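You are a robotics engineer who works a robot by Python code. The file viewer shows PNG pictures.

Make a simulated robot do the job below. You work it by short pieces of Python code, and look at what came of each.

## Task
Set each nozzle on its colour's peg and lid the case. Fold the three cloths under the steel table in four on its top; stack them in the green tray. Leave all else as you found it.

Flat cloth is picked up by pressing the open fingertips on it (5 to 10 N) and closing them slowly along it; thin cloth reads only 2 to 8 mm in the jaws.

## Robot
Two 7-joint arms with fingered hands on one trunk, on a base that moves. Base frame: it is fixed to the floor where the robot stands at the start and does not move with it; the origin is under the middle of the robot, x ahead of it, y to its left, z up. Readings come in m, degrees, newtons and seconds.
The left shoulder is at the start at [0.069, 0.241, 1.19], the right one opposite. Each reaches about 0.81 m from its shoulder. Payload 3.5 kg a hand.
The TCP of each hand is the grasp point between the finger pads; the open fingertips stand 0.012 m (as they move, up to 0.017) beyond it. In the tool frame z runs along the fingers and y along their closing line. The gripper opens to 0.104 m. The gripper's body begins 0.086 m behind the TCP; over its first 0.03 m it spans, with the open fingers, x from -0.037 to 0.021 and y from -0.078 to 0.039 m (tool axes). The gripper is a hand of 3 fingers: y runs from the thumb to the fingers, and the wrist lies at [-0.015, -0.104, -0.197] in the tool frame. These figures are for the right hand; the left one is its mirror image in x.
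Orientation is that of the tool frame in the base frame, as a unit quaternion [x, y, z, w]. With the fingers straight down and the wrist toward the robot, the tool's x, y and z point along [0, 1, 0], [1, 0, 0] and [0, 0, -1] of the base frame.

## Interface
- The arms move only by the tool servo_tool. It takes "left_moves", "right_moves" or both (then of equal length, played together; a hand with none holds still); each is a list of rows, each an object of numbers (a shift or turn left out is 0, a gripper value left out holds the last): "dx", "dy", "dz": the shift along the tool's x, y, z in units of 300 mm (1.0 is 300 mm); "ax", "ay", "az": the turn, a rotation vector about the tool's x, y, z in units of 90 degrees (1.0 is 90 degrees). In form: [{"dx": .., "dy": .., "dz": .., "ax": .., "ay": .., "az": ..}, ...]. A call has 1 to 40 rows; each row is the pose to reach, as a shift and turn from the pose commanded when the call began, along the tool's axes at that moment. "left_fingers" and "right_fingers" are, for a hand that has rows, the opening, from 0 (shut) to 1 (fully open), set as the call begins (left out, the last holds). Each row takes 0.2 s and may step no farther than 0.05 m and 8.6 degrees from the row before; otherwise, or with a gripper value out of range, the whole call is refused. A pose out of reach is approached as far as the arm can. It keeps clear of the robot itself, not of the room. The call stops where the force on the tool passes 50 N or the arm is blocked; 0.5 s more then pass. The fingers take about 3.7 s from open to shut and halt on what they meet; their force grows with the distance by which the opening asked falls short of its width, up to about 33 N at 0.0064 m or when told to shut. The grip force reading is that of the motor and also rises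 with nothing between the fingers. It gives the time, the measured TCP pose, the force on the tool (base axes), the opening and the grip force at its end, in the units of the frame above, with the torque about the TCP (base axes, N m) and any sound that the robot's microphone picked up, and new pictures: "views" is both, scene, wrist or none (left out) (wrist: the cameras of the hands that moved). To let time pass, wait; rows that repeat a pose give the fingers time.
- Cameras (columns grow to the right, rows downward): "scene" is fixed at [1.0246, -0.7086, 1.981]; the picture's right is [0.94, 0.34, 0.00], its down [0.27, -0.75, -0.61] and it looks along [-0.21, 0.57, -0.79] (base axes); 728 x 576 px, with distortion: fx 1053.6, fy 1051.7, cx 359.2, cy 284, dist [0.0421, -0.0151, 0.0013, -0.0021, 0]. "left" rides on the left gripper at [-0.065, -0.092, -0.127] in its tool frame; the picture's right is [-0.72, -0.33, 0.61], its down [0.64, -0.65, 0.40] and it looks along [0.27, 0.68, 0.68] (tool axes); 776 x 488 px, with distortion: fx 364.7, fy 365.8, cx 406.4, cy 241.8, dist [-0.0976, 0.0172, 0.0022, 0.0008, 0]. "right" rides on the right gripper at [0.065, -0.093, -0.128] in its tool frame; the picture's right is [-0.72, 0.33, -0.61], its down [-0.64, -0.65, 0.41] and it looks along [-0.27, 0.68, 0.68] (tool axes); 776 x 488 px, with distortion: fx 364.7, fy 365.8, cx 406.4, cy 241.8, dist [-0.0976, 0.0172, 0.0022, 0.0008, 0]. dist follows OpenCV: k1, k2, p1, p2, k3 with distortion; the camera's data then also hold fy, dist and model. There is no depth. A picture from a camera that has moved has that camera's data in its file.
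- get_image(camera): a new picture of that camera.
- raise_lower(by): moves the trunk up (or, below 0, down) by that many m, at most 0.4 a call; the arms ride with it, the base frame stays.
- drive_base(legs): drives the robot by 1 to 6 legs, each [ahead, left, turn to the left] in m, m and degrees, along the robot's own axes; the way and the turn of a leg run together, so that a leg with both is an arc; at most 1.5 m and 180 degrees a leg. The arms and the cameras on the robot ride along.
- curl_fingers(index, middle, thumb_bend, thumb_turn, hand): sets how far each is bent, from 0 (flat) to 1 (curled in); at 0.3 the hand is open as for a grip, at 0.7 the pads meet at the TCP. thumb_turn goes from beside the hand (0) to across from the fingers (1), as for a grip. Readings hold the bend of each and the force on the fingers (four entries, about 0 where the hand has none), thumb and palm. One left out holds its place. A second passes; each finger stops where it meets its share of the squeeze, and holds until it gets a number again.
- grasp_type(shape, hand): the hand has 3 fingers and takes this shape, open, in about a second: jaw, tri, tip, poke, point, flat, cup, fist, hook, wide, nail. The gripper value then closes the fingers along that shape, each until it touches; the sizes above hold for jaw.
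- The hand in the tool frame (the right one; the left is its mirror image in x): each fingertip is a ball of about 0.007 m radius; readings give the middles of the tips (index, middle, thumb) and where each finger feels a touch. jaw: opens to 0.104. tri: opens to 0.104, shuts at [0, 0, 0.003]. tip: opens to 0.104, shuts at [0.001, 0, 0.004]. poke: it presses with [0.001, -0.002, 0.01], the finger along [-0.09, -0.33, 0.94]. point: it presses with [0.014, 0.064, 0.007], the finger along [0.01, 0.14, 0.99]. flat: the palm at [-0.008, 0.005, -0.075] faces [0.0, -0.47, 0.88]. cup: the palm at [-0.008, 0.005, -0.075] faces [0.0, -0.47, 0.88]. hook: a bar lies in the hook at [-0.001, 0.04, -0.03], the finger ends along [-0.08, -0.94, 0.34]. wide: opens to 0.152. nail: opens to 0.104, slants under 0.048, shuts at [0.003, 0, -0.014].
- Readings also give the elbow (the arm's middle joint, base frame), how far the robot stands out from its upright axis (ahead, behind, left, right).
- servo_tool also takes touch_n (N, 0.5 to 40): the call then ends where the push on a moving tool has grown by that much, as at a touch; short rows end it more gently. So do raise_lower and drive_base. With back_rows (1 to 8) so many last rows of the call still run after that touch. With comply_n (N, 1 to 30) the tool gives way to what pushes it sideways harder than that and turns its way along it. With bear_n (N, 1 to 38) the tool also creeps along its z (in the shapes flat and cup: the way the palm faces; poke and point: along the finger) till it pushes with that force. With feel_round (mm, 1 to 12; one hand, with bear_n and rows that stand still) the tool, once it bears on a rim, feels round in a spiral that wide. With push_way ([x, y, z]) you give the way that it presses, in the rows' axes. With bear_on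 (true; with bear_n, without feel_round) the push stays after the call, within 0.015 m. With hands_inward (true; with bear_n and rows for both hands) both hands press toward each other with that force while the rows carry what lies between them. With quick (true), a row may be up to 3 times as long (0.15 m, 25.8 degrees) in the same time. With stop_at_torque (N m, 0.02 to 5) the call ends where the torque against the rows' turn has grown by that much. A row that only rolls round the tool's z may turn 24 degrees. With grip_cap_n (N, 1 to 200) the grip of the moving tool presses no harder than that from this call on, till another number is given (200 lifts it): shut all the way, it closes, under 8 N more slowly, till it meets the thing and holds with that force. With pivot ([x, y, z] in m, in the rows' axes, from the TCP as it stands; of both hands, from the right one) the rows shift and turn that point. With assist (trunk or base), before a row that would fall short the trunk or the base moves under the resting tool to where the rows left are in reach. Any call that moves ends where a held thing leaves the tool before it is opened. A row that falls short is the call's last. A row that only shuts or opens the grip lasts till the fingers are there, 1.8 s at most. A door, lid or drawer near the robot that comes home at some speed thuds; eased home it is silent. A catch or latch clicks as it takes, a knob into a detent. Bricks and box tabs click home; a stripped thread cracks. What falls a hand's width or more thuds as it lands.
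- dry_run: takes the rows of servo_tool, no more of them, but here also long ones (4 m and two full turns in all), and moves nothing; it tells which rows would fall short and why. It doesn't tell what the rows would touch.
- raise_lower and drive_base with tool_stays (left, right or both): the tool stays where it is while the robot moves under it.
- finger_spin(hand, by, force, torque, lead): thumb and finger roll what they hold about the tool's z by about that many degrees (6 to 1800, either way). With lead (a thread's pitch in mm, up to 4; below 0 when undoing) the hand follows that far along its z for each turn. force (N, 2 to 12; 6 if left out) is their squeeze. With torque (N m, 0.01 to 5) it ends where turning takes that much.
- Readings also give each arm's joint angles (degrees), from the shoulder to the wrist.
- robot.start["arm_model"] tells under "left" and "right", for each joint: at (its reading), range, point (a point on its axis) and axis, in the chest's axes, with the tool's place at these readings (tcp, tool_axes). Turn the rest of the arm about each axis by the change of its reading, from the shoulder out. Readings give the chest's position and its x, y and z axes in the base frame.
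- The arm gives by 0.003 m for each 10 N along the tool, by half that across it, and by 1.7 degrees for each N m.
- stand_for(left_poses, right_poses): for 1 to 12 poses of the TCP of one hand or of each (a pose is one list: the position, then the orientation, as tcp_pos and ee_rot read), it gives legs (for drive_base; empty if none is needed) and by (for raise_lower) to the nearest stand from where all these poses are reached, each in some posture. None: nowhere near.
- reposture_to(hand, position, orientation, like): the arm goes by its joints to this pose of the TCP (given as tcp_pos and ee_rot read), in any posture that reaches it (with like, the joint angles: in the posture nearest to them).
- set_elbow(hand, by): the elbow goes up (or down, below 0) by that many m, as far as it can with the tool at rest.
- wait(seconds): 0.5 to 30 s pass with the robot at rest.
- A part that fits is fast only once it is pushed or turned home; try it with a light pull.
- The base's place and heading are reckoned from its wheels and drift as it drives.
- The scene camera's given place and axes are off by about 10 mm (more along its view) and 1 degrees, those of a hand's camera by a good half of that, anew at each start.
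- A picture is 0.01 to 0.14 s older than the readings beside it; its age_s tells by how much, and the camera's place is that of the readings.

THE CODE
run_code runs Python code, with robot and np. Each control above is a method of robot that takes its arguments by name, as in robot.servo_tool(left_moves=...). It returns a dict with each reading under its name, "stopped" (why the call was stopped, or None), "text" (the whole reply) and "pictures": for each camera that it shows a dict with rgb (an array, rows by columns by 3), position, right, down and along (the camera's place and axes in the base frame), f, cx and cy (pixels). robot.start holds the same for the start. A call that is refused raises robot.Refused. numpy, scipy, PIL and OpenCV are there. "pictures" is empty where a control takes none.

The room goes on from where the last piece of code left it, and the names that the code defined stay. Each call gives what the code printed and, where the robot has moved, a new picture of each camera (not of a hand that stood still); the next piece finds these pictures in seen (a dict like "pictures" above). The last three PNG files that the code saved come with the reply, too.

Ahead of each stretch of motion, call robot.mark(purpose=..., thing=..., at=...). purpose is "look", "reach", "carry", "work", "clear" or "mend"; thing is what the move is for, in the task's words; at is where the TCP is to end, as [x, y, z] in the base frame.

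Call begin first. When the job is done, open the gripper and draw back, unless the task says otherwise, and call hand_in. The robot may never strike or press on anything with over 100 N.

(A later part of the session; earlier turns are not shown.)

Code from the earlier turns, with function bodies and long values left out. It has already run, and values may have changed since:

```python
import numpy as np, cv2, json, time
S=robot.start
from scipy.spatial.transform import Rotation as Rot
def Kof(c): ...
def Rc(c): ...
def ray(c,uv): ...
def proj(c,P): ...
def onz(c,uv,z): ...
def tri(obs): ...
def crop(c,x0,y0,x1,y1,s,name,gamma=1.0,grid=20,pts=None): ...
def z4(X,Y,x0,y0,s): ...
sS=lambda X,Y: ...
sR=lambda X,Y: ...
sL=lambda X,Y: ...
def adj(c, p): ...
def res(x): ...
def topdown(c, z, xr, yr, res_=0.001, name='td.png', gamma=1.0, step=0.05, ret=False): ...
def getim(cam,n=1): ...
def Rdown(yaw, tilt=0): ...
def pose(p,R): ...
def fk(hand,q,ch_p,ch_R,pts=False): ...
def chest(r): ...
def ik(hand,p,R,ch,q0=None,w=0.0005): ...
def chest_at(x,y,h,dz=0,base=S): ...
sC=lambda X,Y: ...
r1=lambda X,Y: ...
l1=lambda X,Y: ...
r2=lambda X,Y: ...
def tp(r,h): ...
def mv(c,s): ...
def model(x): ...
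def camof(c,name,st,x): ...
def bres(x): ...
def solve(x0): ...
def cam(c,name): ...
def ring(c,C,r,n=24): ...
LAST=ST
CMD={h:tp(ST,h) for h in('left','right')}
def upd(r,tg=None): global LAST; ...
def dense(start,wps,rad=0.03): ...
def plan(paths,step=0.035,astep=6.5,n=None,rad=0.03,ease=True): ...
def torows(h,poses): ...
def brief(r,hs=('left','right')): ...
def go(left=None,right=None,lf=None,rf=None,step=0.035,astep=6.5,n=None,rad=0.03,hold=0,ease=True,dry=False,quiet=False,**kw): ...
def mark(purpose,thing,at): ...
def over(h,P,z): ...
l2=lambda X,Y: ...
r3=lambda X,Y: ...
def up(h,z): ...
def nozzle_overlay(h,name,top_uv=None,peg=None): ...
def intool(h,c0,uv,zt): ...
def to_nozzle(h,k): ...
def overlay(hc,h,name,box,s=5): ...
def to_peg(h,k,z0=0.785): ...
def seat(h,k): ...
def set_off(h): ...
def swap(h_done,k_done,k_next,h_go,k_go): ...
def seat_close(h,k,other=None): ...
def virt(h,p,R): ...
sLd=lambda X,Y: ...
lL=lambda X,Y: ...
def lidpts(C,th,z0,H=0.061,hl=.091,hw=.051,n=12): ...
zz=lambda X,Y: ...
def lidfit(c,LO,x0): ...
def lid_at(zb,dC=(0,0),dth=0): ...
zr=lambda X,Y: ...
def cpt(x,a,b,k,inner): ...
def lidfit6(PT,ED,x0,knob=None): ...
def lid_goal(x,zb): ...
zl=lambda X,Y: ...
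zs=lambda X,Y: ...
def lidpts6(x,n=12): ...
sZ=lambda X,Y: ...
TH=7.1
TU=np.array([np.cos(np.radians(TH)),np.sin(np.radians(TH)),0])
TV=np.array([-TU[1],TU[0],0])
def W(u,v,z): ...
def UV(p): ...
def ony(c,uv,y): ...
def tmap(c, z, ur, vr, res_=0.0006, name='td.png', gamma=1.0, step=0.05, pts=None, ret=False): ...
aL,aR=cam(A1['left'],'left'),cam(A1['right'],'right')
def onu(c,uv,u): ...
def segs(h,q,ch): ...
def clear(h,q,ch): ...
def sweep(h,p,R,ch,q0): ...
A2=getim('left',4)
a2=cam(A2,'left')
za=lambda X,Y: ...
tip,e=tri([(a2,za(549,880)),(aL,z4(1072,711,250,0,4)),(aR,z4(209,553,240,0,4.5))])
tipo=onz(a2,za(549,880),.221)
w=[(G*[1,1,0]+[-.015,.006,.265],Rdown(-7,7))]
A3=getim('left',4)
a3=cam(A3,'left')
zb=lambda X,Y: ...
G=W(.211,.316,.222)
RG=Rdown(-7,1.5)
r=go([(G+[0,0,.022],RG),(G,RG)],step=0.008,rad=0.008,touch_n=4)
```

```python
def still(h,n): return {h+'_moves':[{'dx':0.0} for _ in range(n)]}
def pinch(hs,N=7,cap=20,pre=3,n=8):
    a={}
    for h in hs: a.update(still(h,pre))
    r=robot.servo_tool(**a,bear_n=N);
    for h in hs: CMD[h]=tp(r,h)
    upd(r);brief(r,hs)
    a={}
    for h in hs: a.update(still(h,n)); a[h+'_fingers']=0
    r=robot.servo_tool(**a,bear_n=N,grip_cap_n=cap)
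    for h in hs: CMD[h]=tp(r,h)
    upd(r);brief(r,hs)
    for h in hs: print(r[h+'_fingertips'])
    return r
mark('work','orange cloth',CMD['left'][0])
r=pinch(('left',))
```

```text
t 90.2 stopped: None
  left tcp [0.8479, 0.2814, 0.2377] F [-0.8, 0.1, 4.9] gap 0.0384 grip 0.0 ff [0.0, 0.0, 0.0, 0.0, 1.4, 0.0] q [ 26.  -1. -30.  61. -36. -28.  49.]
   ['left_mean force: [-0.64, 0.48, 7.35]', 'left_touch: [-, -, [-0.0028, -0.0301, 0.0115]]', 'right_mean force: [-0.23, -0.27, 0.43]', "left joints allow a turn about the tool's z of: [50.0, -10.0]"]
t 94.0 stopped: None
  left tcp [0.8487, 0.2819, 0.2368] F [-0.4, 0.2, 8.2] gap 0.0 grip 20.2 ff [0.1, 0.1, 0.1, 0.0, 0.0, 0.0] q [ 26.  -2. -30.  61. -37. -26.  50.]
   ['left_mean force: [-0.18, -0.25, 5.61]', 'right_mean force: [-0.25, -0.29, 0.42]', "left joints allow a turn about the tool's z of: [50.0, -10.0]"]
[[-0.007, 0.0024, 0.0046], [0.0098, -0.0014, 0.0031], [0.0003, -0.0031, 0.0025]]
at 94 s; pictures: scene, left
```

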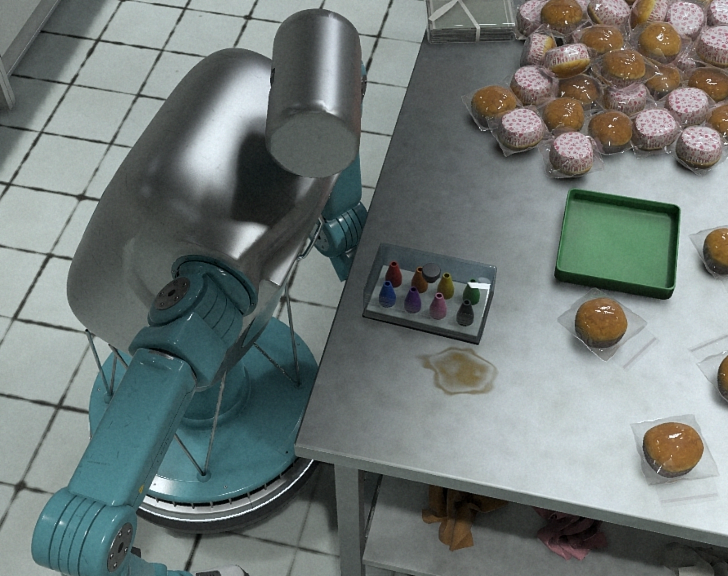

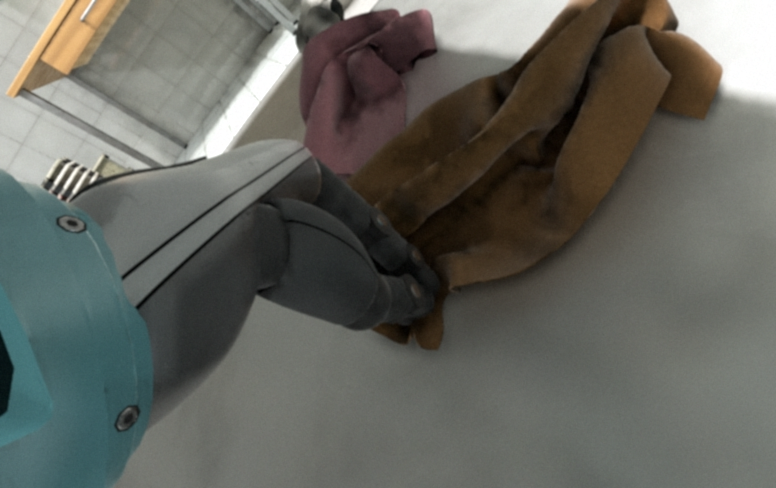

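```python
mark('carry','orange cloth',W(.13,.36,.33))
r=go([CMD['left'][0]+[-.005,0,.04],(W(.13,.36,.33),Rdown(-7,4))],step=0.018,rad=0.02)
print(r['left_fingertips'])
```

```text
t 96.3 stopped: None
  left tcp [0.7599, 0.3151, 0.3282] F [0.2, -0.5, 0.0] gap 0.0 grip 20.2 ff [0.0, 0.0, 0.0, 0.0, 0.1, 0.0] q [  6.  15. -37. 102. -32. -44.  49.]
   ["left joints allow a turn about the tool's z of: [90.0, -20.0]"]
[[-0.007, 0.0024, 0.0046], [0.0098, -0.0014, 0.0031], [-0.0003, -0.0036, 0.0022]]
at 96 s; pictures: scene, left
```

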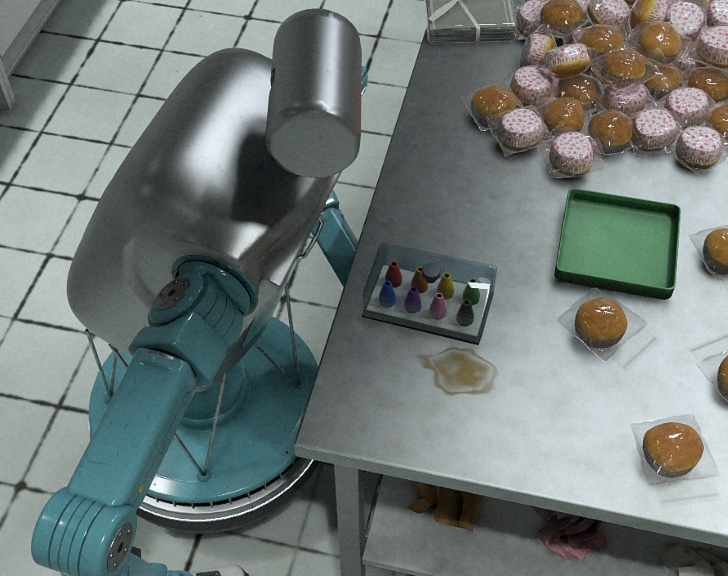

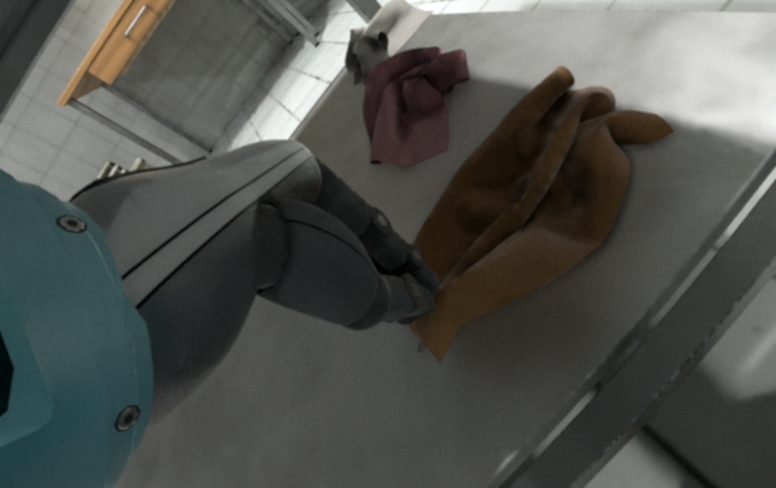

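```python
CPK=getim('left',3)
w=[(W(.0,.47,.40),Rdown(-10,4)),(W(-.095,.60,.47),Rdown(-15,4))]
q=LAST['left_joint angles']
for p,R in plan({'left':w},step=0.03)['left']:
    q,e,a=ik('left',p,R,chest(LAST),q);print(clear('left',q,chest(LAST)),end=' ')
go(w,dry=True,step=0.03)
mark('carry','orange cloth',w[-1][0]+[0,0,.3])
r=go(w,step=0.03)
print(UV(r['left_elbow']),clear('left',r['left_joint angles'],chest(r)))
```

```text
(0.044, 'wrist1') (0.04, 'wrist1') (0.041, 'wrist1') (0.047, 'wrist1') (0.057, 'wrist1') (0.066, 'wrist0') (0.073, 'wrist0') (0.081, 'wrist0') (0.09, 'wrist0') (0.101, 'wrist0') (0.106, 'hand1') (0.112, 'hand1') (0.116, 'hand1') (0.117, 'hand0') dry 14 every row is in reach
left fingertips at the last pose, as now bent (base frame): [[0.509, 0.516, 0.468], [0.508, 0.534, 0.469], [0.505, 0.524, 0.469]]
t 99.6 stopped: None
  left tcp [0.507, 0.5238, 0.4719] F [0.3, -1.0, 0.1] gap 0.0 grip 20.3 ff [0.0, 0.0, 0.0, 0.1, 0.0, 0.0] q [-65.  12.  20. 130. -70.  17.  81.]
   ["left joints allow a turn about the tool's z of: [160.0, -90.0]"]
[-0.3604  0.6258  0.889 ] (0.116, 'hand0')
at 100 s; pictures: scene, left
```

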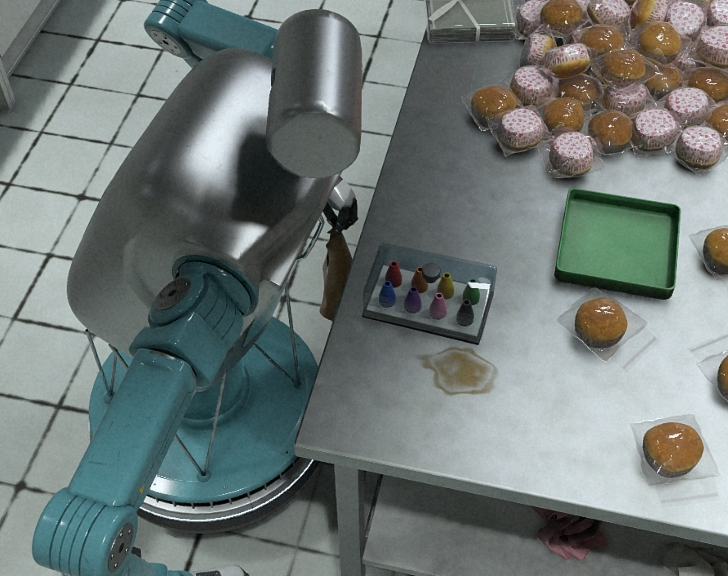

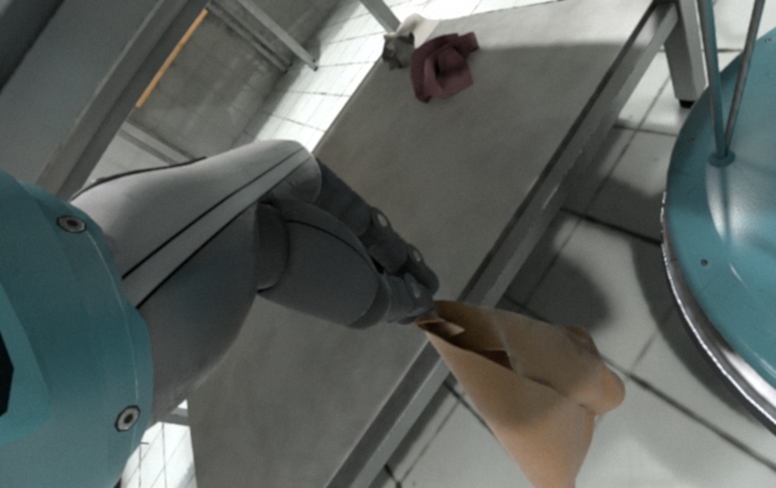

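```python
mark('carry','orange cloth',CMD['left'][0]+[0,0,.33])
r=robot.raise_lower(by=0.33);upd(r);brief(r);print(r['chest position'],r['chest axes'],r['left_elbow'],r['right_elbow'],r['stands out'])
```

```text
t 105.1 stopped: None
  left tcp [0.5082, 0.5238, 0.8009] F [0.0, -0.3, 0.4] gap 0.0 grip 20.5 ff [0.0, 0.0, 0.0, 0.0, 0.1, 0.1] q [ -50.   -9.   35.  136. -123.   58.  123.]
  right tcp [0.5994, -0.202, 0.7272] F [0.2, -0.3, -0.2] gap 0.0422 grip 0.1 ff [0.0, 0.0, 0.1, 0.1, 0.0, 0.1] q [  2.  83. -61.  99.   5.  10.  43.]
[0.3874, 0.2082, 1.238] [[0.9946, 0.006, -0.1032], [-0.006, 1.0, 0.0], [0.1032, 0.0006, 0.9947]] [0.171, 0.415, 1.048] [0.42, -0.329, 1.175] [0.31, 0.25, 0.41, 0.6]
at 105 s; pictures: scene, right, left
```

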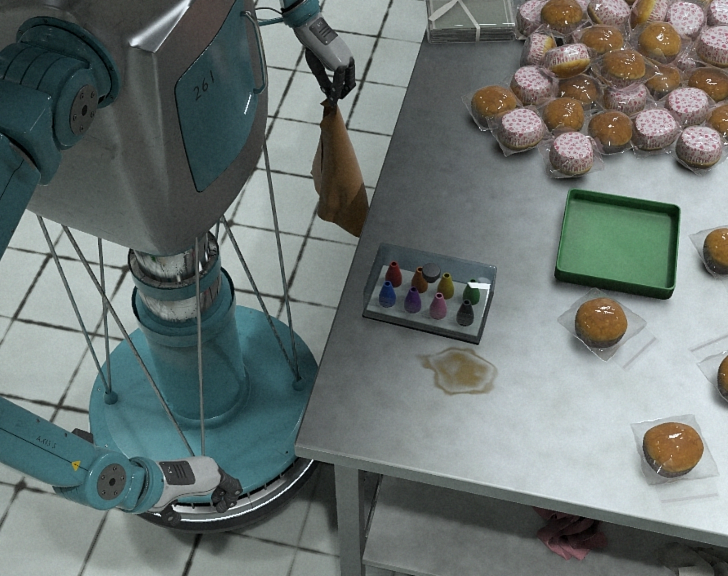

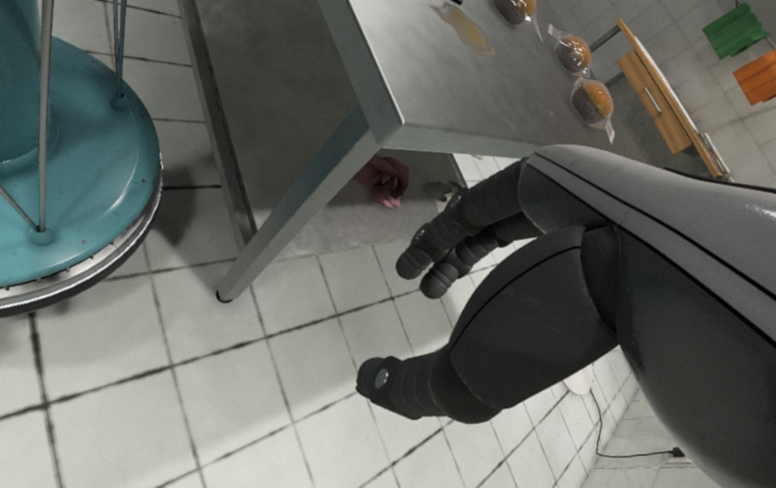

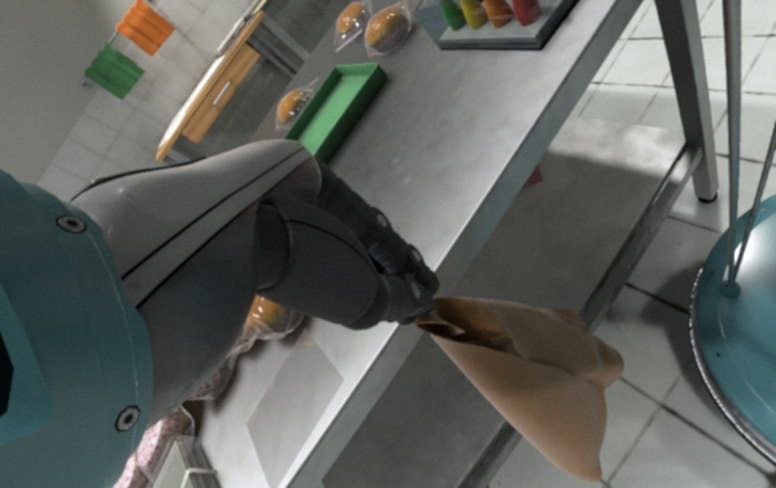

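```python
cs=getim('scene',4);cl=getim('left',4)
crop(cs,280,70,400,260,6,'s.png',0.7);crop(cl,390,260,660,488,5,'l.png',0.8)
ST2=chest_at(0.329,0.383,7.1,base=dict(S,**{'chest position':np.array(LAST['chest position'])-[.3515+.0022,.2071+.0017,0],'chest axes':[[0.9946,0,-0.1032],[0,1,0],[0.1032,0,0.9947]]}))
print(ST2)
def RT(yaw,tilt=0,roll=0):
    # table frame: yaw about z, tilt = fingers swing ahead, roll = fingers swing to the left
    return Rot.from_euler('z',TH+yaw,degrees=True).as_matrix()@Rot.from_euler('x',roll,degrees=True).as_matrix()@Rdown(0,tilt)
q0=np.array(LAST['left_joint angles'])
for p,R in[(W(.08,.55,1.06),RT(-20,40)),(W(.06,.58,1.03),RT(-20,25))]:
    q,e,a=ik('left',p,R,ST2,[10,30,-10,120,20,-60,0]);print(np.round(q),e)
    for t in np.linspace(0,1,9):
        P,RR=fk('left',q0+(q-q0)*t,*ST2);print('  ',UV(P),RR[:,2])
```

```text
(array([0.3645, 0.3885, 1.238 ]), array([[ 0.987 , -0.1236,  0.1024],
       [ 0.1229,  0.9923,  0.0128],
       [-0.1032,  0.    ,  0.9947]]))
[-37. -22. -32. 143. -10. -16. -29.] 0.019719262718383927
   [-0.1313  0.7964  0.801 ] [ 0.0624 -0.0052 -0.9981]
   [-0.059   0.7383  0.8415] [ 0.4034 -0.0237 -0.9147]
   [-0.0038  0.6995  0.8967] [ 0.67   -0.0069 -0.7423]
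   [0.0337 0.6802 0.9509] [ 0.8261  0.0633 -0.5599]
   [0.0574 0.6726 0.9912] [ 0.8818  0.1617 -0.4429]
   [0.0727 0.6637 1.0131] [ 0.8757  0.2363 -0.421 ]
   [0.0833 0.6413 1.0217] [ 0.8483  0.243  -0.4705]
   [0.0898 0.5989 1.0286] [ 0.826  0.168 -0.538]
   [0.0886 0.5382 1.0467] [ 0.8198  0.027  -0.5719]
[  78.   35.  -77.  143.   44. -102.   77.] 0.021845400758520057
   [-0.1313  0.7964  0.801 ] [ 0.0624 -0.0052 -0.9981]
   [0.0585 0.72   0.9361] [ 0.6989 -0.1677 -0.6952]
   [0.1343 0.6739 1.0998] [ 0.9276 -0.3158 -0.1992]
   [0.1555 0.6425 1.215 ] [ 0.8952 -0.4254  0.1329]
   [0.166  0.5888 1.2703] [ 0.7965 -0.5709  0.199 ]
   [0.1621 0.5076 1.2673] [ 0.6642 -0.7475  0.0075]
   [0.1369 0.4448 1.2022] [ 0.4801 -0.7834 -0.3948]
   [0.1057 0.4603 1.101 ] [ 0.2717 -0.495  -0.8253]
   [0.0789 0.5692 1.0289] [ 0.0467  0.0731 -0.9963]
at 106 s; pictures: s.png, l.png
```

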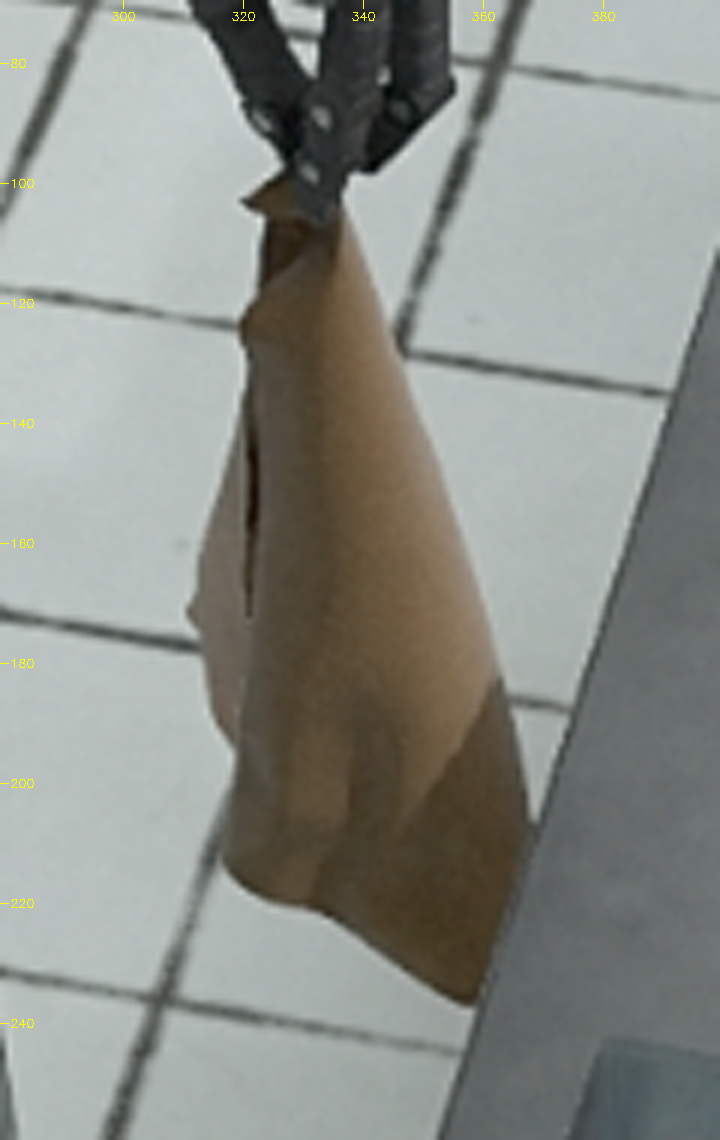

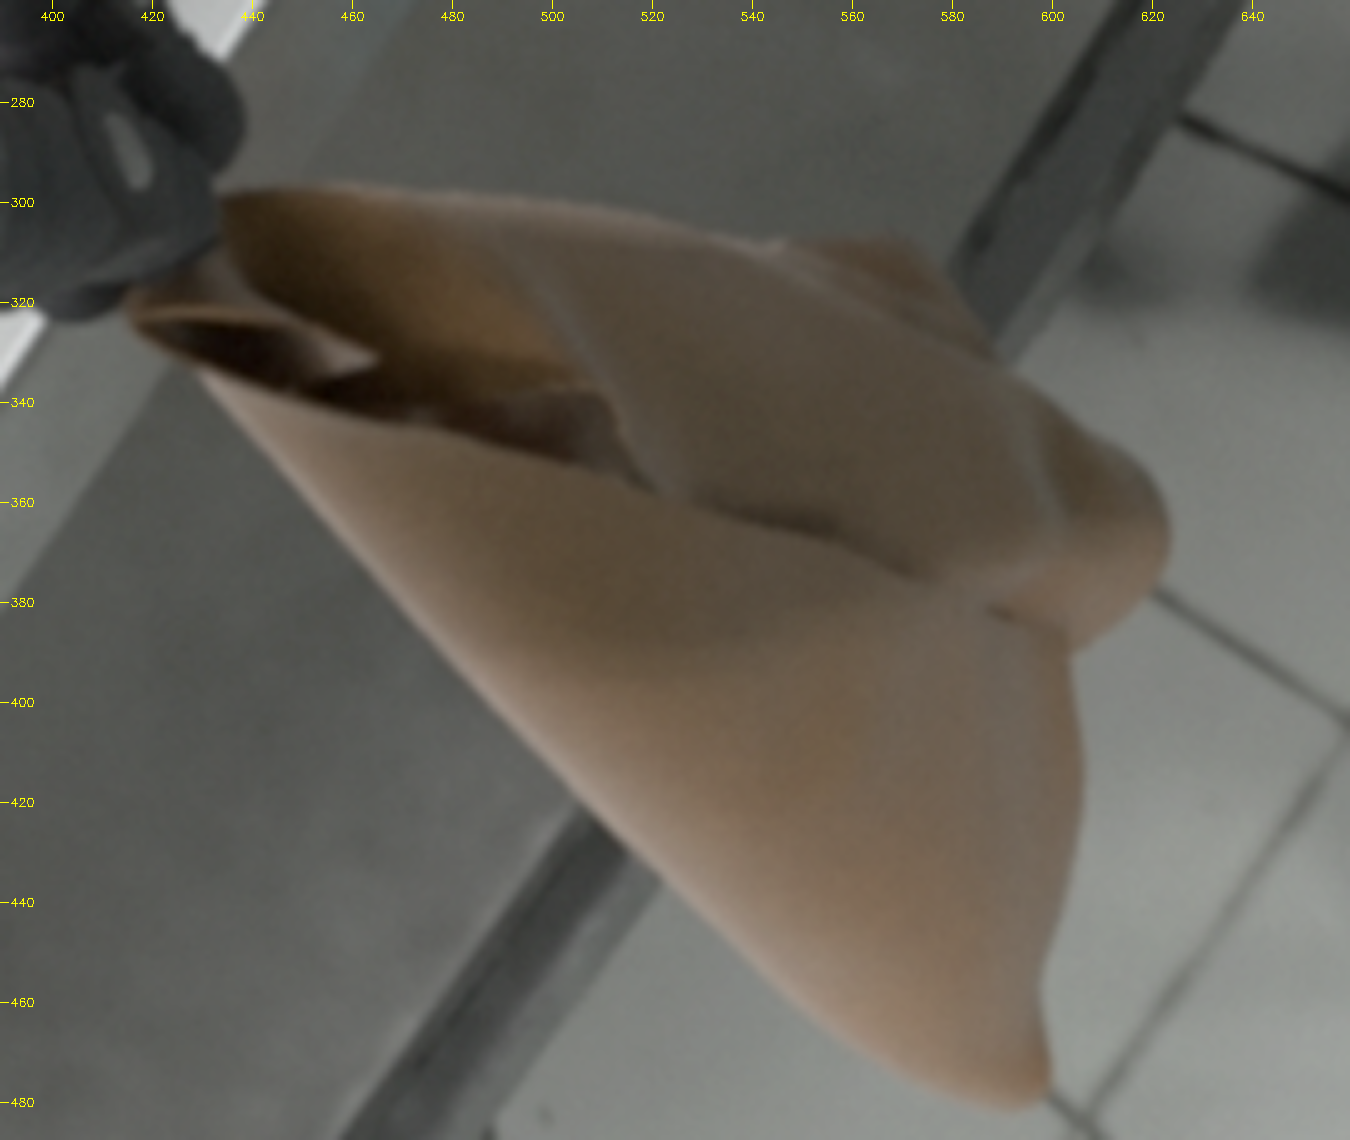

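```python
def base_of(r): return np.array(r['robot x, y, heading'],float)
def pre(p,R,goal):
    b=base_of(LAST); Z=Rot.from_euler('z',(b[2]-goal[2]),degrees=True).as_matrix()
    return (Z@(p-[goal[0],goal[1],0])+[b[0],b[1],0],Z@R)
def leg_to(goal,b=None):
    b=base_of(LAST) if b is None else np.array(b,float); th=np.radians((goal[2]-b[2]+180)%360-180)
    d=Rot.from_euler('z',-b[2],degrees=True).apply([goal[0]-b[0],goal[1]-b[1],0])[:2]
    if abs(th)>1e-4:
        V=np.array([[np.sin(th),-(1-np.cos(th))],[1-np.cos(th),np.sin(th)]])/th; d=np.linalg.solve(V,d)
    return [float(d[0]),float(d[1]),float(np.degrees(th))]
GOAL=[0.329,0.383,7.1]
pr=pre(W(.08,.30,.89),RT(30,30),GOAL);print(pr[0])
w=[(np.array([.66,-.16,.83]),Rdown(40,12)),pr]
go(right=w,dry=True)
mark('reach','orange cloth',W(.08,.30,.89))
r=go(right=w,rad=0.06,step=0.04)
r=robot.drive_base(legs=[leg_to(GOAL)]);upd(r);brief(r);print(base_of(r))
q0=np.array(LAST['left_joint angles'])
for p,R in[(W(.15,.52,1.06),RT(-5,25)),(W(.16,.52,1.05),RT(-10,15))]:
    q,e,a=ik('left',p,R,chest(LAST),[40,10,-30,120,0,-70,20]);print(np.round(q),e)
    for t in np.linspace(0,1,9):
        P,RR=fk('left',q0+(q-q0)*t,*chest(LAST));print('  ',UV(P),RR[:,2])
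```

```text
[0.722  0.0284 0.89  ]
dry 11 every row is in reach
right fingertips at the last pose, as now bent (base frame): [[0.743, 0.047, 0.902], [0.752, 0.033, 0.902], [0.702, 0.016, 0.874]]
t 108.0 stopped: None
  right tcp [0.7223, 0.0283, 0.8913] F [1.7, -0.1, 0.0] gap 0.0422 grip 0.1 ff [0.0, 0.0, 0.0, 0.0, 0.0, 0.1] q [ 13.  70. -58. 134. 144.  33. -94.]
   ["right joints allow a turn about the tool's z of: [120.0, -40.0]"]
t 109.8 stopped: None
  left tcp [0.4488, 0.7143, 0.8015] F [0.8, -1.0, 0.4] gap 0.0 grip 19.5 ff [0.0, 0.0, 0.0, 0.0, 0.0, 0.0] q [ -50.   -9.   35.  136. -123.   58.  123.]
  right tcp [0.7191, 0.2465, 0.8913] F [1.0, 0.4, 0.3] gap 0.0422 grip 0.1 ff [0.0, 0.0, 0.0, 0.1, 0.1, 0.0] q [ 13.  70. -58. 134. 144.  33. -94.]
[0.3255 0.382  6.8   ]
[  29.   -1.  -44.  136.  -23. -102.   28.] 1.0386280763864456e-08
   [-0.13    0.7939  0.8017] [ 0.0621 -0.0063 -0.9981]
   [0.0151 0.7613 0.8791] [ 0.5671  0.0456 -0.8224]
   [0.1028 0.7504 0.9797] [ 0.8442  0.132  -0.5194]
   [0.1478 0.7537 1.0586] [ 0.921   0.2395 -0.3072]
   [0.1763 0.7493 1.098 ] [ 0.9131  0.2962 -0.28  ]
   [0.2006 0.7165 1.1062] [ 0.8852  0.2406 -0.3981]
   [0.2122 0.652  1.0987] [ 0.8103  0.0948 -0.5782]
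   [0.1959 0.5756 1.0831] [ 0.6465 -0.0256 -0.7625]
   [0.15 0.52 1.06] [ 0.4223  0.0155 -0.9063]
[  35.   -0.  -38.  131.   -8. -109.   26.] 8.77430650561766e-09
   [-0.13    0.7939  0.8017] [ 0.0621 -0.0063 -0.9981]
   [0.0201 0.7667 0.8828] [ 0.5866  0.0434 -0.8087]
   [0.1089 0.7649 0.9841] [ 0.8566  0.139  -0.4969]
   [0.1562 0.7755 1.0564] [ 0.9188  0.2492 -0.3058]
   [0.1915 0.7705 1.0856] [ 0.9055  0.2815 -0.3175]
   [0.2235 0.728  1.087 ] [ 0.8673  0.1769 -0.4652]
   [0.2368 0.651  1.0788] [ 0.7544 -0.0098 -0.6563]
   [0.2143 0.5686 1.0667] [ 0.5297 -0.1219 -0.8394]
   [0.16 0.52 1.05] [ 0.2585 -0.0131 -0.966 ]
at 110 s; pictures: scene, right, left
```

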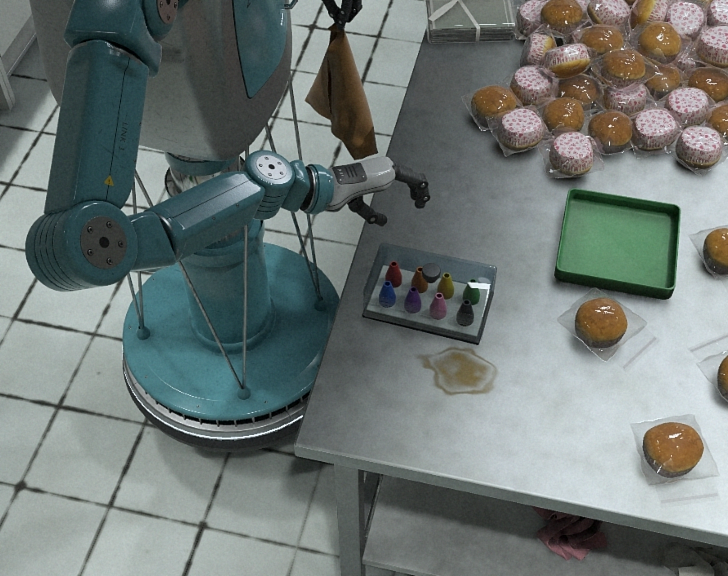

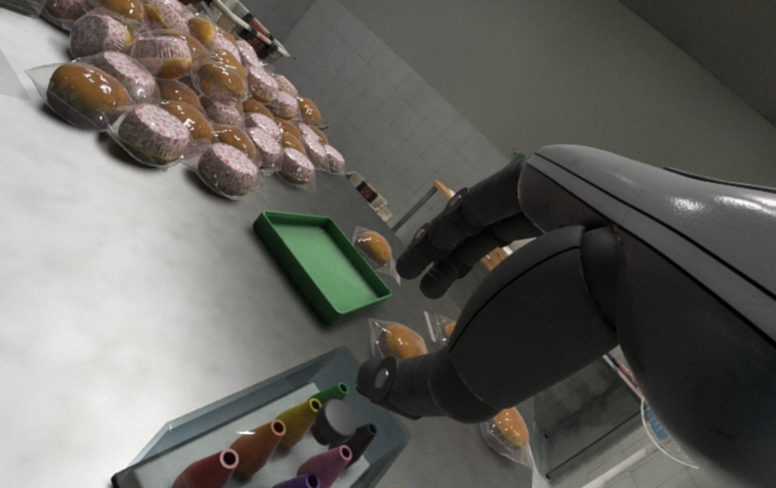

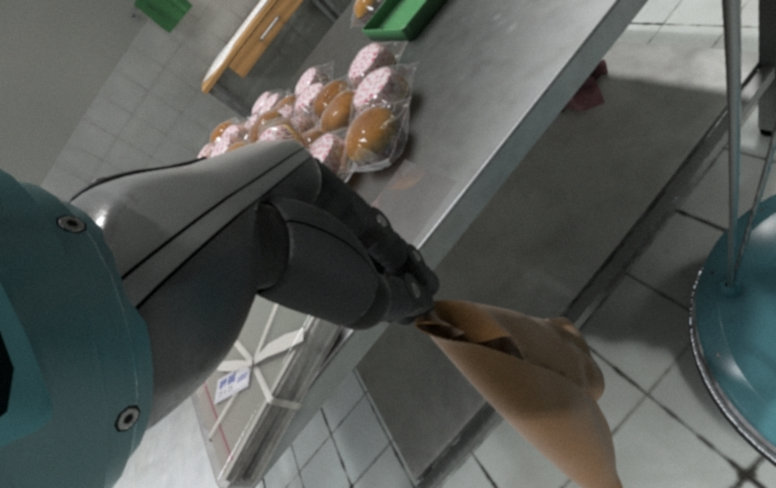

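```python
ch=chest(LAST);q0=np.array(LAST['left_joint angles'])
def preview(h,q0,q,n=9):
    for t in np.linspace(0,1,n):
        P,RR=fk(h,q0+(q-q0)*t,*ch);print('  ',UV(P),RR[:,2],clear(h,q0+(q-q0)*t,ch))
for p,R,lk in[(W(.05,.50,.90),RT(-10,30),[-20,-10,-20,130,0,-30,0]),(W(.03,.52,.86),RT(-10,20),[-20,-10,-20,130,-20,-30,20]),(W(.05,.50,.90),RT(0,35),[-20,0,-30,130,-60,-30,60])]:
    q,e,a=ik('left',p,R,ch,lk);print(np.round(q),e);preview('left',q0,q)
q0r=np.array(LAST['right_joint angles'])
q,e,a=ik('right',W(.08,.30,.89),RT(30,30),ch,[10,20,-30,120,0,-40,20]);print(np.round(q),e);preview('right',q0r,q)
```

```text
[-39. -22. -30. 131. -28. -27.  -9.] 9.860684238052545e-09
   [-0.13    0.7939  0.8017] [ 0.0621 -0.0063 -0.9981] (0.181, 'hand0')
   [-0.0653  0.745   0.8283] [ 0.3627 -0.0142 -0.9318] (0.172, 'hand0')
   [-0.0144  0.7118  0.8641] [ 0.5926  0.0139 -0.8054] (0.182, 'hand0')
   [0.0218 0.6928 0.8963] [ 0.7246  0.0841 -0.684 ] (0.198, 'hand0')
   [0.0452 0.6801 0.915 ] [ 0.7634  0.1677 -0.6237] (0.209, 'hand0')
   [0.0586 0.662  0.9174] [ 0.7345  0.2189 -0.6423] (0.213, 'hand0')
   [0.0642 0.6281 0.9086] [ 0.6668  0.2031 -0.717 ] (0.21, 'hand0')
   [0.0621 0.5733 0.8989] [ 0.5832  0.1148 -0.8042] (0.207, 'hand0')
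   [0.05 0.5  0.9 ] [ 0.4993 -0.0253 -0.8661] (0.214, 'hand0')
[-32. -10. -31. 131. -34. -43.   9.] 4.800614400164327e-09
   [-0.13    0.7939  0.8017] [ 0.0621 -0.0063 -0.9981] (0.181, 'hand0')
   [-0.0549  0.7525  0.8325] [ 0.3799  0.0021 -0.9251] (0.171, 'hand0')
   [0.0014 0.7247 0.8718] [ 0.6111  0.0373 -0.7907] (0.184, 'hand0')
   [0.0393 0.7095 0.9048] [ 0.7348  0.1057 -0.6699] (0.203, 'hand0')
   [0.0622 0.6987 0.9208] [ 0.7628  0.18   -0.621 ] (0.213, 'cam0')
   [0.0734 0.6808 0.9169] [ 0.7203  0.2176 -0.6587] (0.212, 'cam0')
   [0.0736 0.646  0.8984] [ 0.6282  0.1894 -0.7547] (0.203, 'hand0')
   [0.0605 0.5908 0.8758] [ 0.4984  0.0995 -0.8612] (0.189, 'hand0')
   [0.03 0.52 0.86] [ 0.3416 -0.0173 -0.9397] (0.18, 'hand0')
[-28.  -7. -43. 124. -74. -41.  49.] 4.6693383690900735e-09
   [-0.13    0.7939  0.8017] [ 0.0621 -0.0063 -0.9981] (0.181, 'hand0')
   [-0.0596  0.749   0.8188] [ 0.3254 -0.0126 -0.9455] (0.161, 'hand0')
   [-0.0036  0.7091  0.8461] [ 0.5327 -0.0099 -0.8462] (0.164, 'hand0')
   [0.0373 0.6755 0.8751] [ 0.6715  0.0116 -0.7409] (0.179, 'hand0')
   [0.0644 0.646  0.8986] [ 0.7447  0.0471 -0.6657] (0.196, 'hand0')
   [0.0791 0.6169 0.9123] [ 0.7628  0.0817 -0.6415] (0.208, 'hand0')
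   [0.0823 0.5839 0.9155] [ 0.7358  0.0996 -0.6698] (0.213, 'hand0')
   [0.0731 0.5447 0.9103] [ 0.67    0.0936 -0.7364] (0.213, 'hand0')
   [0.05 0.5  0.9 ] [ 0.5691  0.0709 -0.8192] (0.21, 'hand0')
[-19.  47. -17. 134.   9. -25.  25.] 1.379832857996112e-08
   [0.0806 0.2959 0.8915] [ 0.3996  0.2987 -0.8666] (0.205, 'hand0')
   [0.0831 0.3342 0.9296] [ 0.4395  0.4814 -0.7583] (0.234, 'hand0')
   [0.0733 0.3637 0.9569] [ 0.421   0.6118 -0.6696] (0.254, 'hand0')
   [0.0588 0.3836 0.9694] [ 0.3729  0.6836 -0.6273] (0.264, 'hand0')
   [0.0468 0.393  0.9665] [ 0.326   0.6976 -0.6379] (0.262, 'hand0')
   [0.0426 0.3908 0.9516] [ 0.3024  0.6585 -0.6891] (0.251, 'hand0')
   [0.0482 0.3753 0.9297] [ 0.3101  0.5729 -0.7586] (0.234, 'hand0')
   [0.062  0.3452 0.9072] [ 0.3453  0.4504 -0.8233] (0.217, 'hand0')
   [0.08 0.3  0.89] [ 0.3988  0.3016 -0.866 ] (0.204, 'hand0')
at 110 s; pictures: none, as the robot has not moved
```

```python
def repose(h,p,R,like):
    q,e,a=ik(h,p,R,chest(LAST),like)
    r=robot.reposture_to(hand=h,position=[float(x) for x in p],orientation=pose(p,R)[3:],like=[float(x) for x in q]); upd(r,{h:(p,R)}); brief(r,(h,)); return r
HANG=(W(.15,.51,1.06),RT(-5,22))
mark('carry','orange cloth',HANG[0])
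r=repose('left',W(.06,.50,.92),RT(-8,30),[-15,0,-40,128,-30,-50,20])
go([HANG],dry=True)
r=go([HANG],step=0.025)
```

```text
Traceback (most recent call last):
  File "code54", line 7, in <module>
    r=repose('left',W(.06,.50,.92),RT(-8,30),[-15,0,-40,128,-30,-50,20])
  File "code54", line 4, in repose
    r=robot.reposture_to(hand=h,position=[float(x) for x in p],orientation=pose(p,R)[3:],like=[float(x) for x in q]); upd(r,{h:(p,R)}); brief(r,(h,)); return r
Refused: it found no way there; nothing moved
at 111 s; pictures: scene
```

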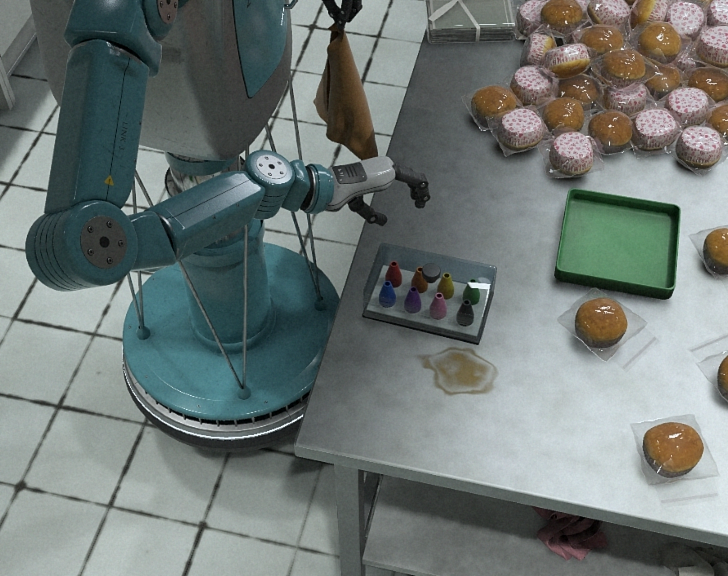

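```python
for p,R,lk in[(W(.08,.56,.92),RT(-20,25),[0,35,-25,130,0,-50,10]),(W(.06,.60,.90),RT(-15,25),[-10,40,-30,130,-20,-40,30]),(W(.10,.54,.92),RT(-10,25),[10,30,-50,125,-40,-60,50])]:
    q,e,a=ik('left',p,R,ch,lk);print(np.round(q),e,UV(fk('left',q,*ch,True)[2][3]));preview('left',q0,q)
go([(W(-.03,.68,.85),RT(-15,12)),(W(.07,.57,.93),RT(-10,25)),HANG],dry=True);
```

```text
[-10.  17. -32. 141. -12. -59.  19.] 5.998739397778658e-09 [-0.2872  0.792   0.9466]
   [-0.13    0.7939  0.8017] [ 0.0621 -0.0063 -0.9981] (0.181, 'hand0')
   [-0.0235  0.7562  0.8597] [ 0.4706  0.0021 -0.8824] (0.184, 'hand0')
   [0.0472 0.7317 0.9309] [ 0.7425  0.0171 -0.6696] (0.229, 'hand0')
   [0.0894 0.7213 0.9898] [ 0.8719  0.0597 -0.486 ] (0.247, 'cam0')
   [0.1154 0.7152 1.0206] [ 0.9035  0.1048 -0.4154] (0.264, 'cam0')
   [0.1326 0.6992 1.0206] [ 0.8759  0.1076 -0.4704] (0.277, 'cam0')
   [0.1383 0.6643 0.997 ] [ 0.7917  0.0485 -0.609 ] (0.282, 'cam0')
   [0.1232 0.613  0.9602] [ 0.6353 -0.0413 -0.7711] (0.266, 'hand0')
   [0.08 0.56 0.92] [ 0.4119 -0.0944 -0.9063] (0.237, 'hand0')
[-15.  28. -32. 142. -21. -55.  34.] 4.4891034503461515e-09 [-0.307   0.8469  0.9709]
   [-0.13    0.7939  0.8017] [ 0.0621 -0.0063 -0.9981] (0.181, 'hand0')
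   [-0.0288  0.7564  0.8564] [ 0.4446 -0.0073 -0.8957] (0.183, 'hand0')
   [0.0384 0.727  0.9231] [ 0.7089 -0.0198 -0.705 ] (0.224, 'hand0')
   [0.0785 0.7095 0.98  ] [ 0.8483 -0.0126 -0.5293] (0.25, 'cam0')
   [0.1022 0.6989 1.0124] [ 0.8961  0.0086 -0.4436] (0.263, 'cam0')
   [0.1161 0.6856 1.0155] [ 0.8813  0.016  -0.4722] (0.274, 'cam0')
   [0.1185 0.6625 0.9921] [ 0.8051 -0.0085 -0.5931] (0.276, 'cam0')
   [0.102  0.6306 0.9502] [ 0.6516 -0.049  -0.7569] (0.255, 'hand0')
   [0.06 0.6  0.9 ] [ 0.4186 -0.0581 -0.9063] (0.217, 'hand0')
[  8.  22. -52. 135. -29. -75.  46.] 4.70114672314683e-09 [-0.202   0.81    0.9482]
   [-0.13    0.7939  0.8017] [ 0.0621 -0.0063 -0.9981] (0.181, 'hand0')
   [-0.006   0.7467  0.8623] [ 0.4955 -0.0232 -0.8683] (0.181, 'hand0')
   [0.0738 0.7107 0.9414] [ 0.7732 -0.0403 -0.6328] (0.236, 'hand0')
   [0.1194 0.6877 1.0079] [ 0.9017 -0.0321 -0.431 ] (0.257, 'cam0')
   [0.1462 0.6683 1.0445] [ 0.9372 -0.0186 -0.3483] (0.268, 'wrist0')
   [0.1622 0.6411 1.048 ] [ 0.9165 -0.0327 -0.3987] (0.281, 'wrist0')
   [0.1641 0.6024 1.023 ] [ 0.8331 -0.0756 -0.5479] (0.294, 'wrist0')
   [0.1443 0.5622 0.9771] [ 0.6655 -0.0968 -0.7401] (0.278, 'elbow0')
   [0.1  0.54 0.92] [ 0.422  -0.0214 -0.9063] (0.237, 'hand0')
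dry 16 left hand would fall short: row 4, 5, 6, 7, 8, 9, 10, 11, 12, 13, 14, 15, 16 (row 4: joint 4 at its end (1 is at the shoulder); short by 0.019 m and 1.0 degrees; another posture of the arm reaches the last pose; with assist the robot looks for a place from which the rows are in reach)
left fingertips at the last pose, as now bent (base frame): [[0.766, 0.46, 1.057], [0.761, 0.477, 1.056], [0.761, 0.467, 1.057]]
at 115 s; pictures: scene
```

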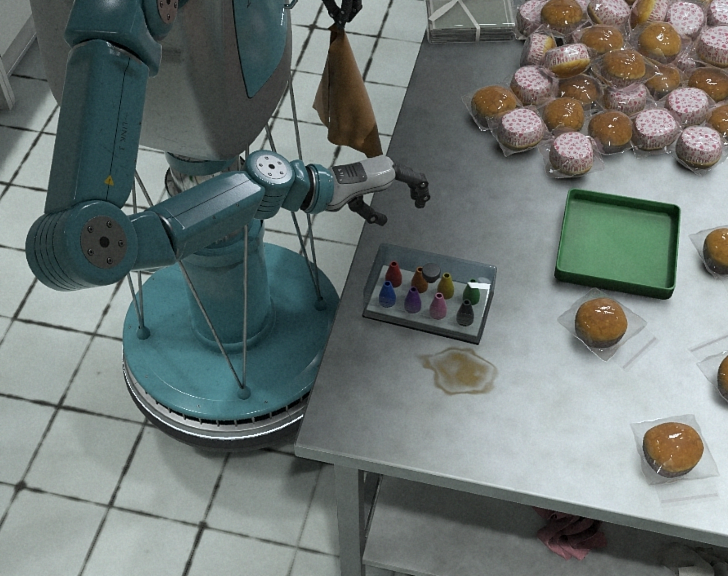

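```python
p,R,lk=W(.075,.545,.89),RT(-10,25),[0,22,-50,135,-40,-60,50]
q,e,a=ik('left',p,R,ch,lk);print(np.round(q),e);preview('left',q0,q)
mark('carry','orange cloth',HANG[0])
r=repose('left',p,R,lk)
d=go([HANG],dry=True)
if 'every row' in d['text']: r=go([HANG],step=0.025)
```

```text
[ -1.  22. -50. 134. -35. -67.  47.] 1.558019600218669e-09
   [-0.13    0.7939  0.8017] [ 0.0621 -0.0063 -0.9981] (0.181, 'hand0')
   [-0.0175  0.7472  0.8535] [ 0.46   -0.0237 -0.8876] (0.177, 'hand0')
   [0.0575 0.7095 0.9208] [ 0.727  -0.0448 -0.6852] (0.22, 'hand0')
   [0.1021 0.6834 0.9786] [ 0.8624 -0.0431 -0.5043] (0.242, 'cam0')
   [0.1278 0.6626 1.0111] [ 0.9064 -0.0297 -0.4212] (0.257, 'wrist0')
   [0.1414 0.6376 1.0135] [ 0.8895 -0.0319 -0.4557] (0.265, 'wrist0')
   [0.141  0.6043 0.9892] [ 0.8105 -0.0572 -0.5829] (0.273, 'wrist0')
   [0.12   0.5685 0.9449] [ 0.6535 -0.0733 -0.7534] (0.249, 'hand0')
   [0.075 0.545 0.89 ] [ 0.422  -0.0214 -0.9063] (0.207, 'hand0')
Traceback (most recent call last):
  File "code56", line 5, in <module>
    r=repose('left',p,R,lk)
  File "code54", line 4, in repose
    r=robot.reposture_to(hand=h,position=[float(x) for x in p],orientation=pose(p,R)[3:],like=[float(x) for x in q]); upd(r,{h:(p,R)}); brief(r,(h,)); return r
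Refused: it found no way there; nothing moved
at 115 s; pictures: scene
```

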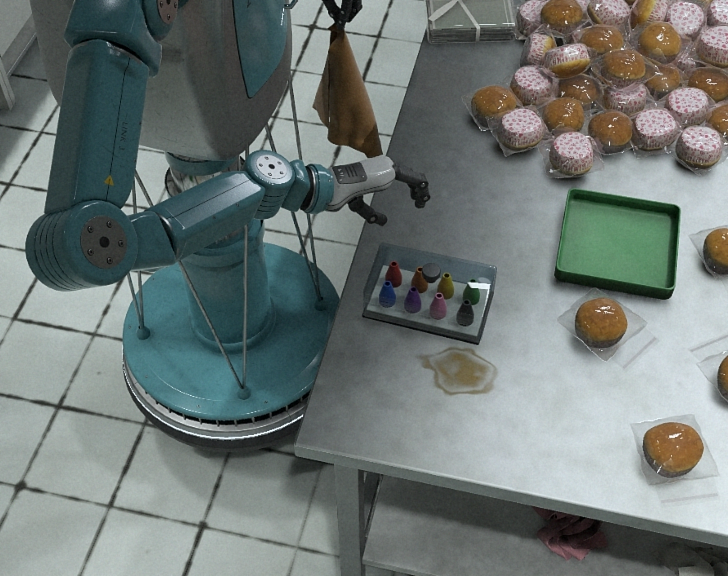

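```python
cands=[(W(.06,.62,.93),RT(-5,40),[-15,20,-35,138,-30,-35,40]),(W(.04,.66,.90),RT(0,40),[-20,20,-30,135,-35,-25,40]),(W(.02,.70,.88),RT(0,40),[-25,15,-20,135,-40,-15,45]),(W(.03,.72,.88),RT(0,35),[-25,20,-20,130,-30,-20,35])]
for p,R,lk in cands:
    q,e,a=ik('left',p,R,ch,lk);Ps=np.array([fk('left',q0+(q-q0)*t,*ch)[0] for t in np.linspace(0,1,15)])
    d=Ps[-1]-Ps[0];d/=np.linalg.norm(d);dev=np.linalg.norm(np.cross(Ps-Ps[0],d),axis=1).max()
    print(np.round(q),round(e,4),'dev',round(dev,3),'max u',max(UV(x)[0] for x in Ps))
    if e>1e-3 or max(UV(x)[0] for x in Ps)>0.11: continue
    try:
        r=repose('left',p,R,lk);break
    except robot.Refused as ex: print(ex)
```

```text
[-31.  15. -25. 141. -47. -34.  43.] 0.0 dev 0.08 max u 0.08172005726850186
it found no way there; nothing moved
[-42.   4. -13. 138. -49. -17.  43.] 0.0 dev 0.053 max u 0.049560056166382316
it found no way there; nothing moved
[-47.   3.  -3. 135. -44.  -7.  45.] 0.0 dev 0.038 max u 0.026199457651738384
it found no way there; nothing moved
[-44.  14.  -3. 138. -31. -19.  40.] 0.0 dev 0.059 max u 0.0446787177366711
it found no way there; nothing moved
at 115 s; pictures: scene
```

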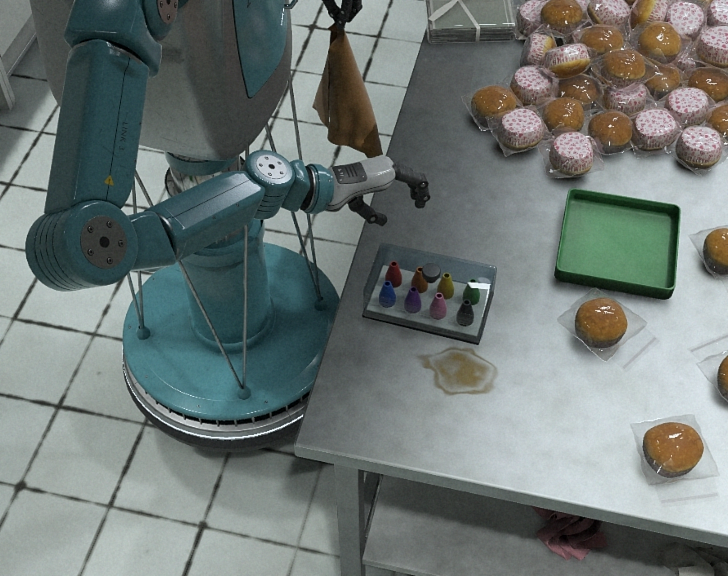

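```python
for w in([(W(.03,.70,.85),RT(-10,25))],[(W(.04,.66,.84),RT(-5,35)),(W(.12,.56,.90),RT(0,35)),HANG],[(W(.04,.64,.81),RT(-15,10)),(W(.14,.55,.90),RT(-10,20)),HANG],[(W(.04,.68,.86),RT(15,45)),(W(.12,.56,.92),RT(20,35)),HANG]):
    go(w,dry=True)
```

```text
dry 7 every row is in reach
left fingertips at the last pose, as now bent (base frame): [[0.623, 0.633, 0.848], [0.619, 0.651, 0.847], [0.618, 0.641, 0.847]]
dry 17 left hand would fall short: row 8, 9, 10, 11, 12, 13, 14, 15, 16, 17 (row 8: the arm would meet the robot's body; short by 0.028 m and 1.0 degrees; another posture of the arm reaches the last pose; with assist the robot looks for a place from which the rows are in reach)
left fingertips at the last pose, as now bent (base frame): [[0.766, 0.46, 1.057], [0.761, 0.477, 1.056], [0.761, 0.467, 1.057]]
dry 18 left hand would fall short: row 7, 8, 9, 10, 11, 12, 13, 14, 15, 16, 17, 18 (row 7: the arm would meet the robot's body; short by 0.036 m and 1.0 degrees; another posture of the arm reaches the last pose; with assist the robot looks for a place from which the rows are in reach)
left fingertips at the last pose, as now bent (base frame): [[0.766, 0.46, 1.057], [0.761, 0.477, 1.056], [0.761, 0.467, 1.057]]
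dry 19 left hand would fall short: row 7, 8, 9, 10, 11, 12, 13, 14, 15, 16, 17, 18, 19 (row 7: the arm would meet the robot's body; short by 0.026 m and 6.0 degrees; another posture of the arm reaches the last pose; with assist the robot looks for a place from which the rows are in reach)
left fingertips at the last pose, as now bent (base frame): [[0.766, 0.46, 1.057], [0.761, 0.477, 1.056], [0.761, 0.467, 1.057]]
at 115 s; pictures: scene
```

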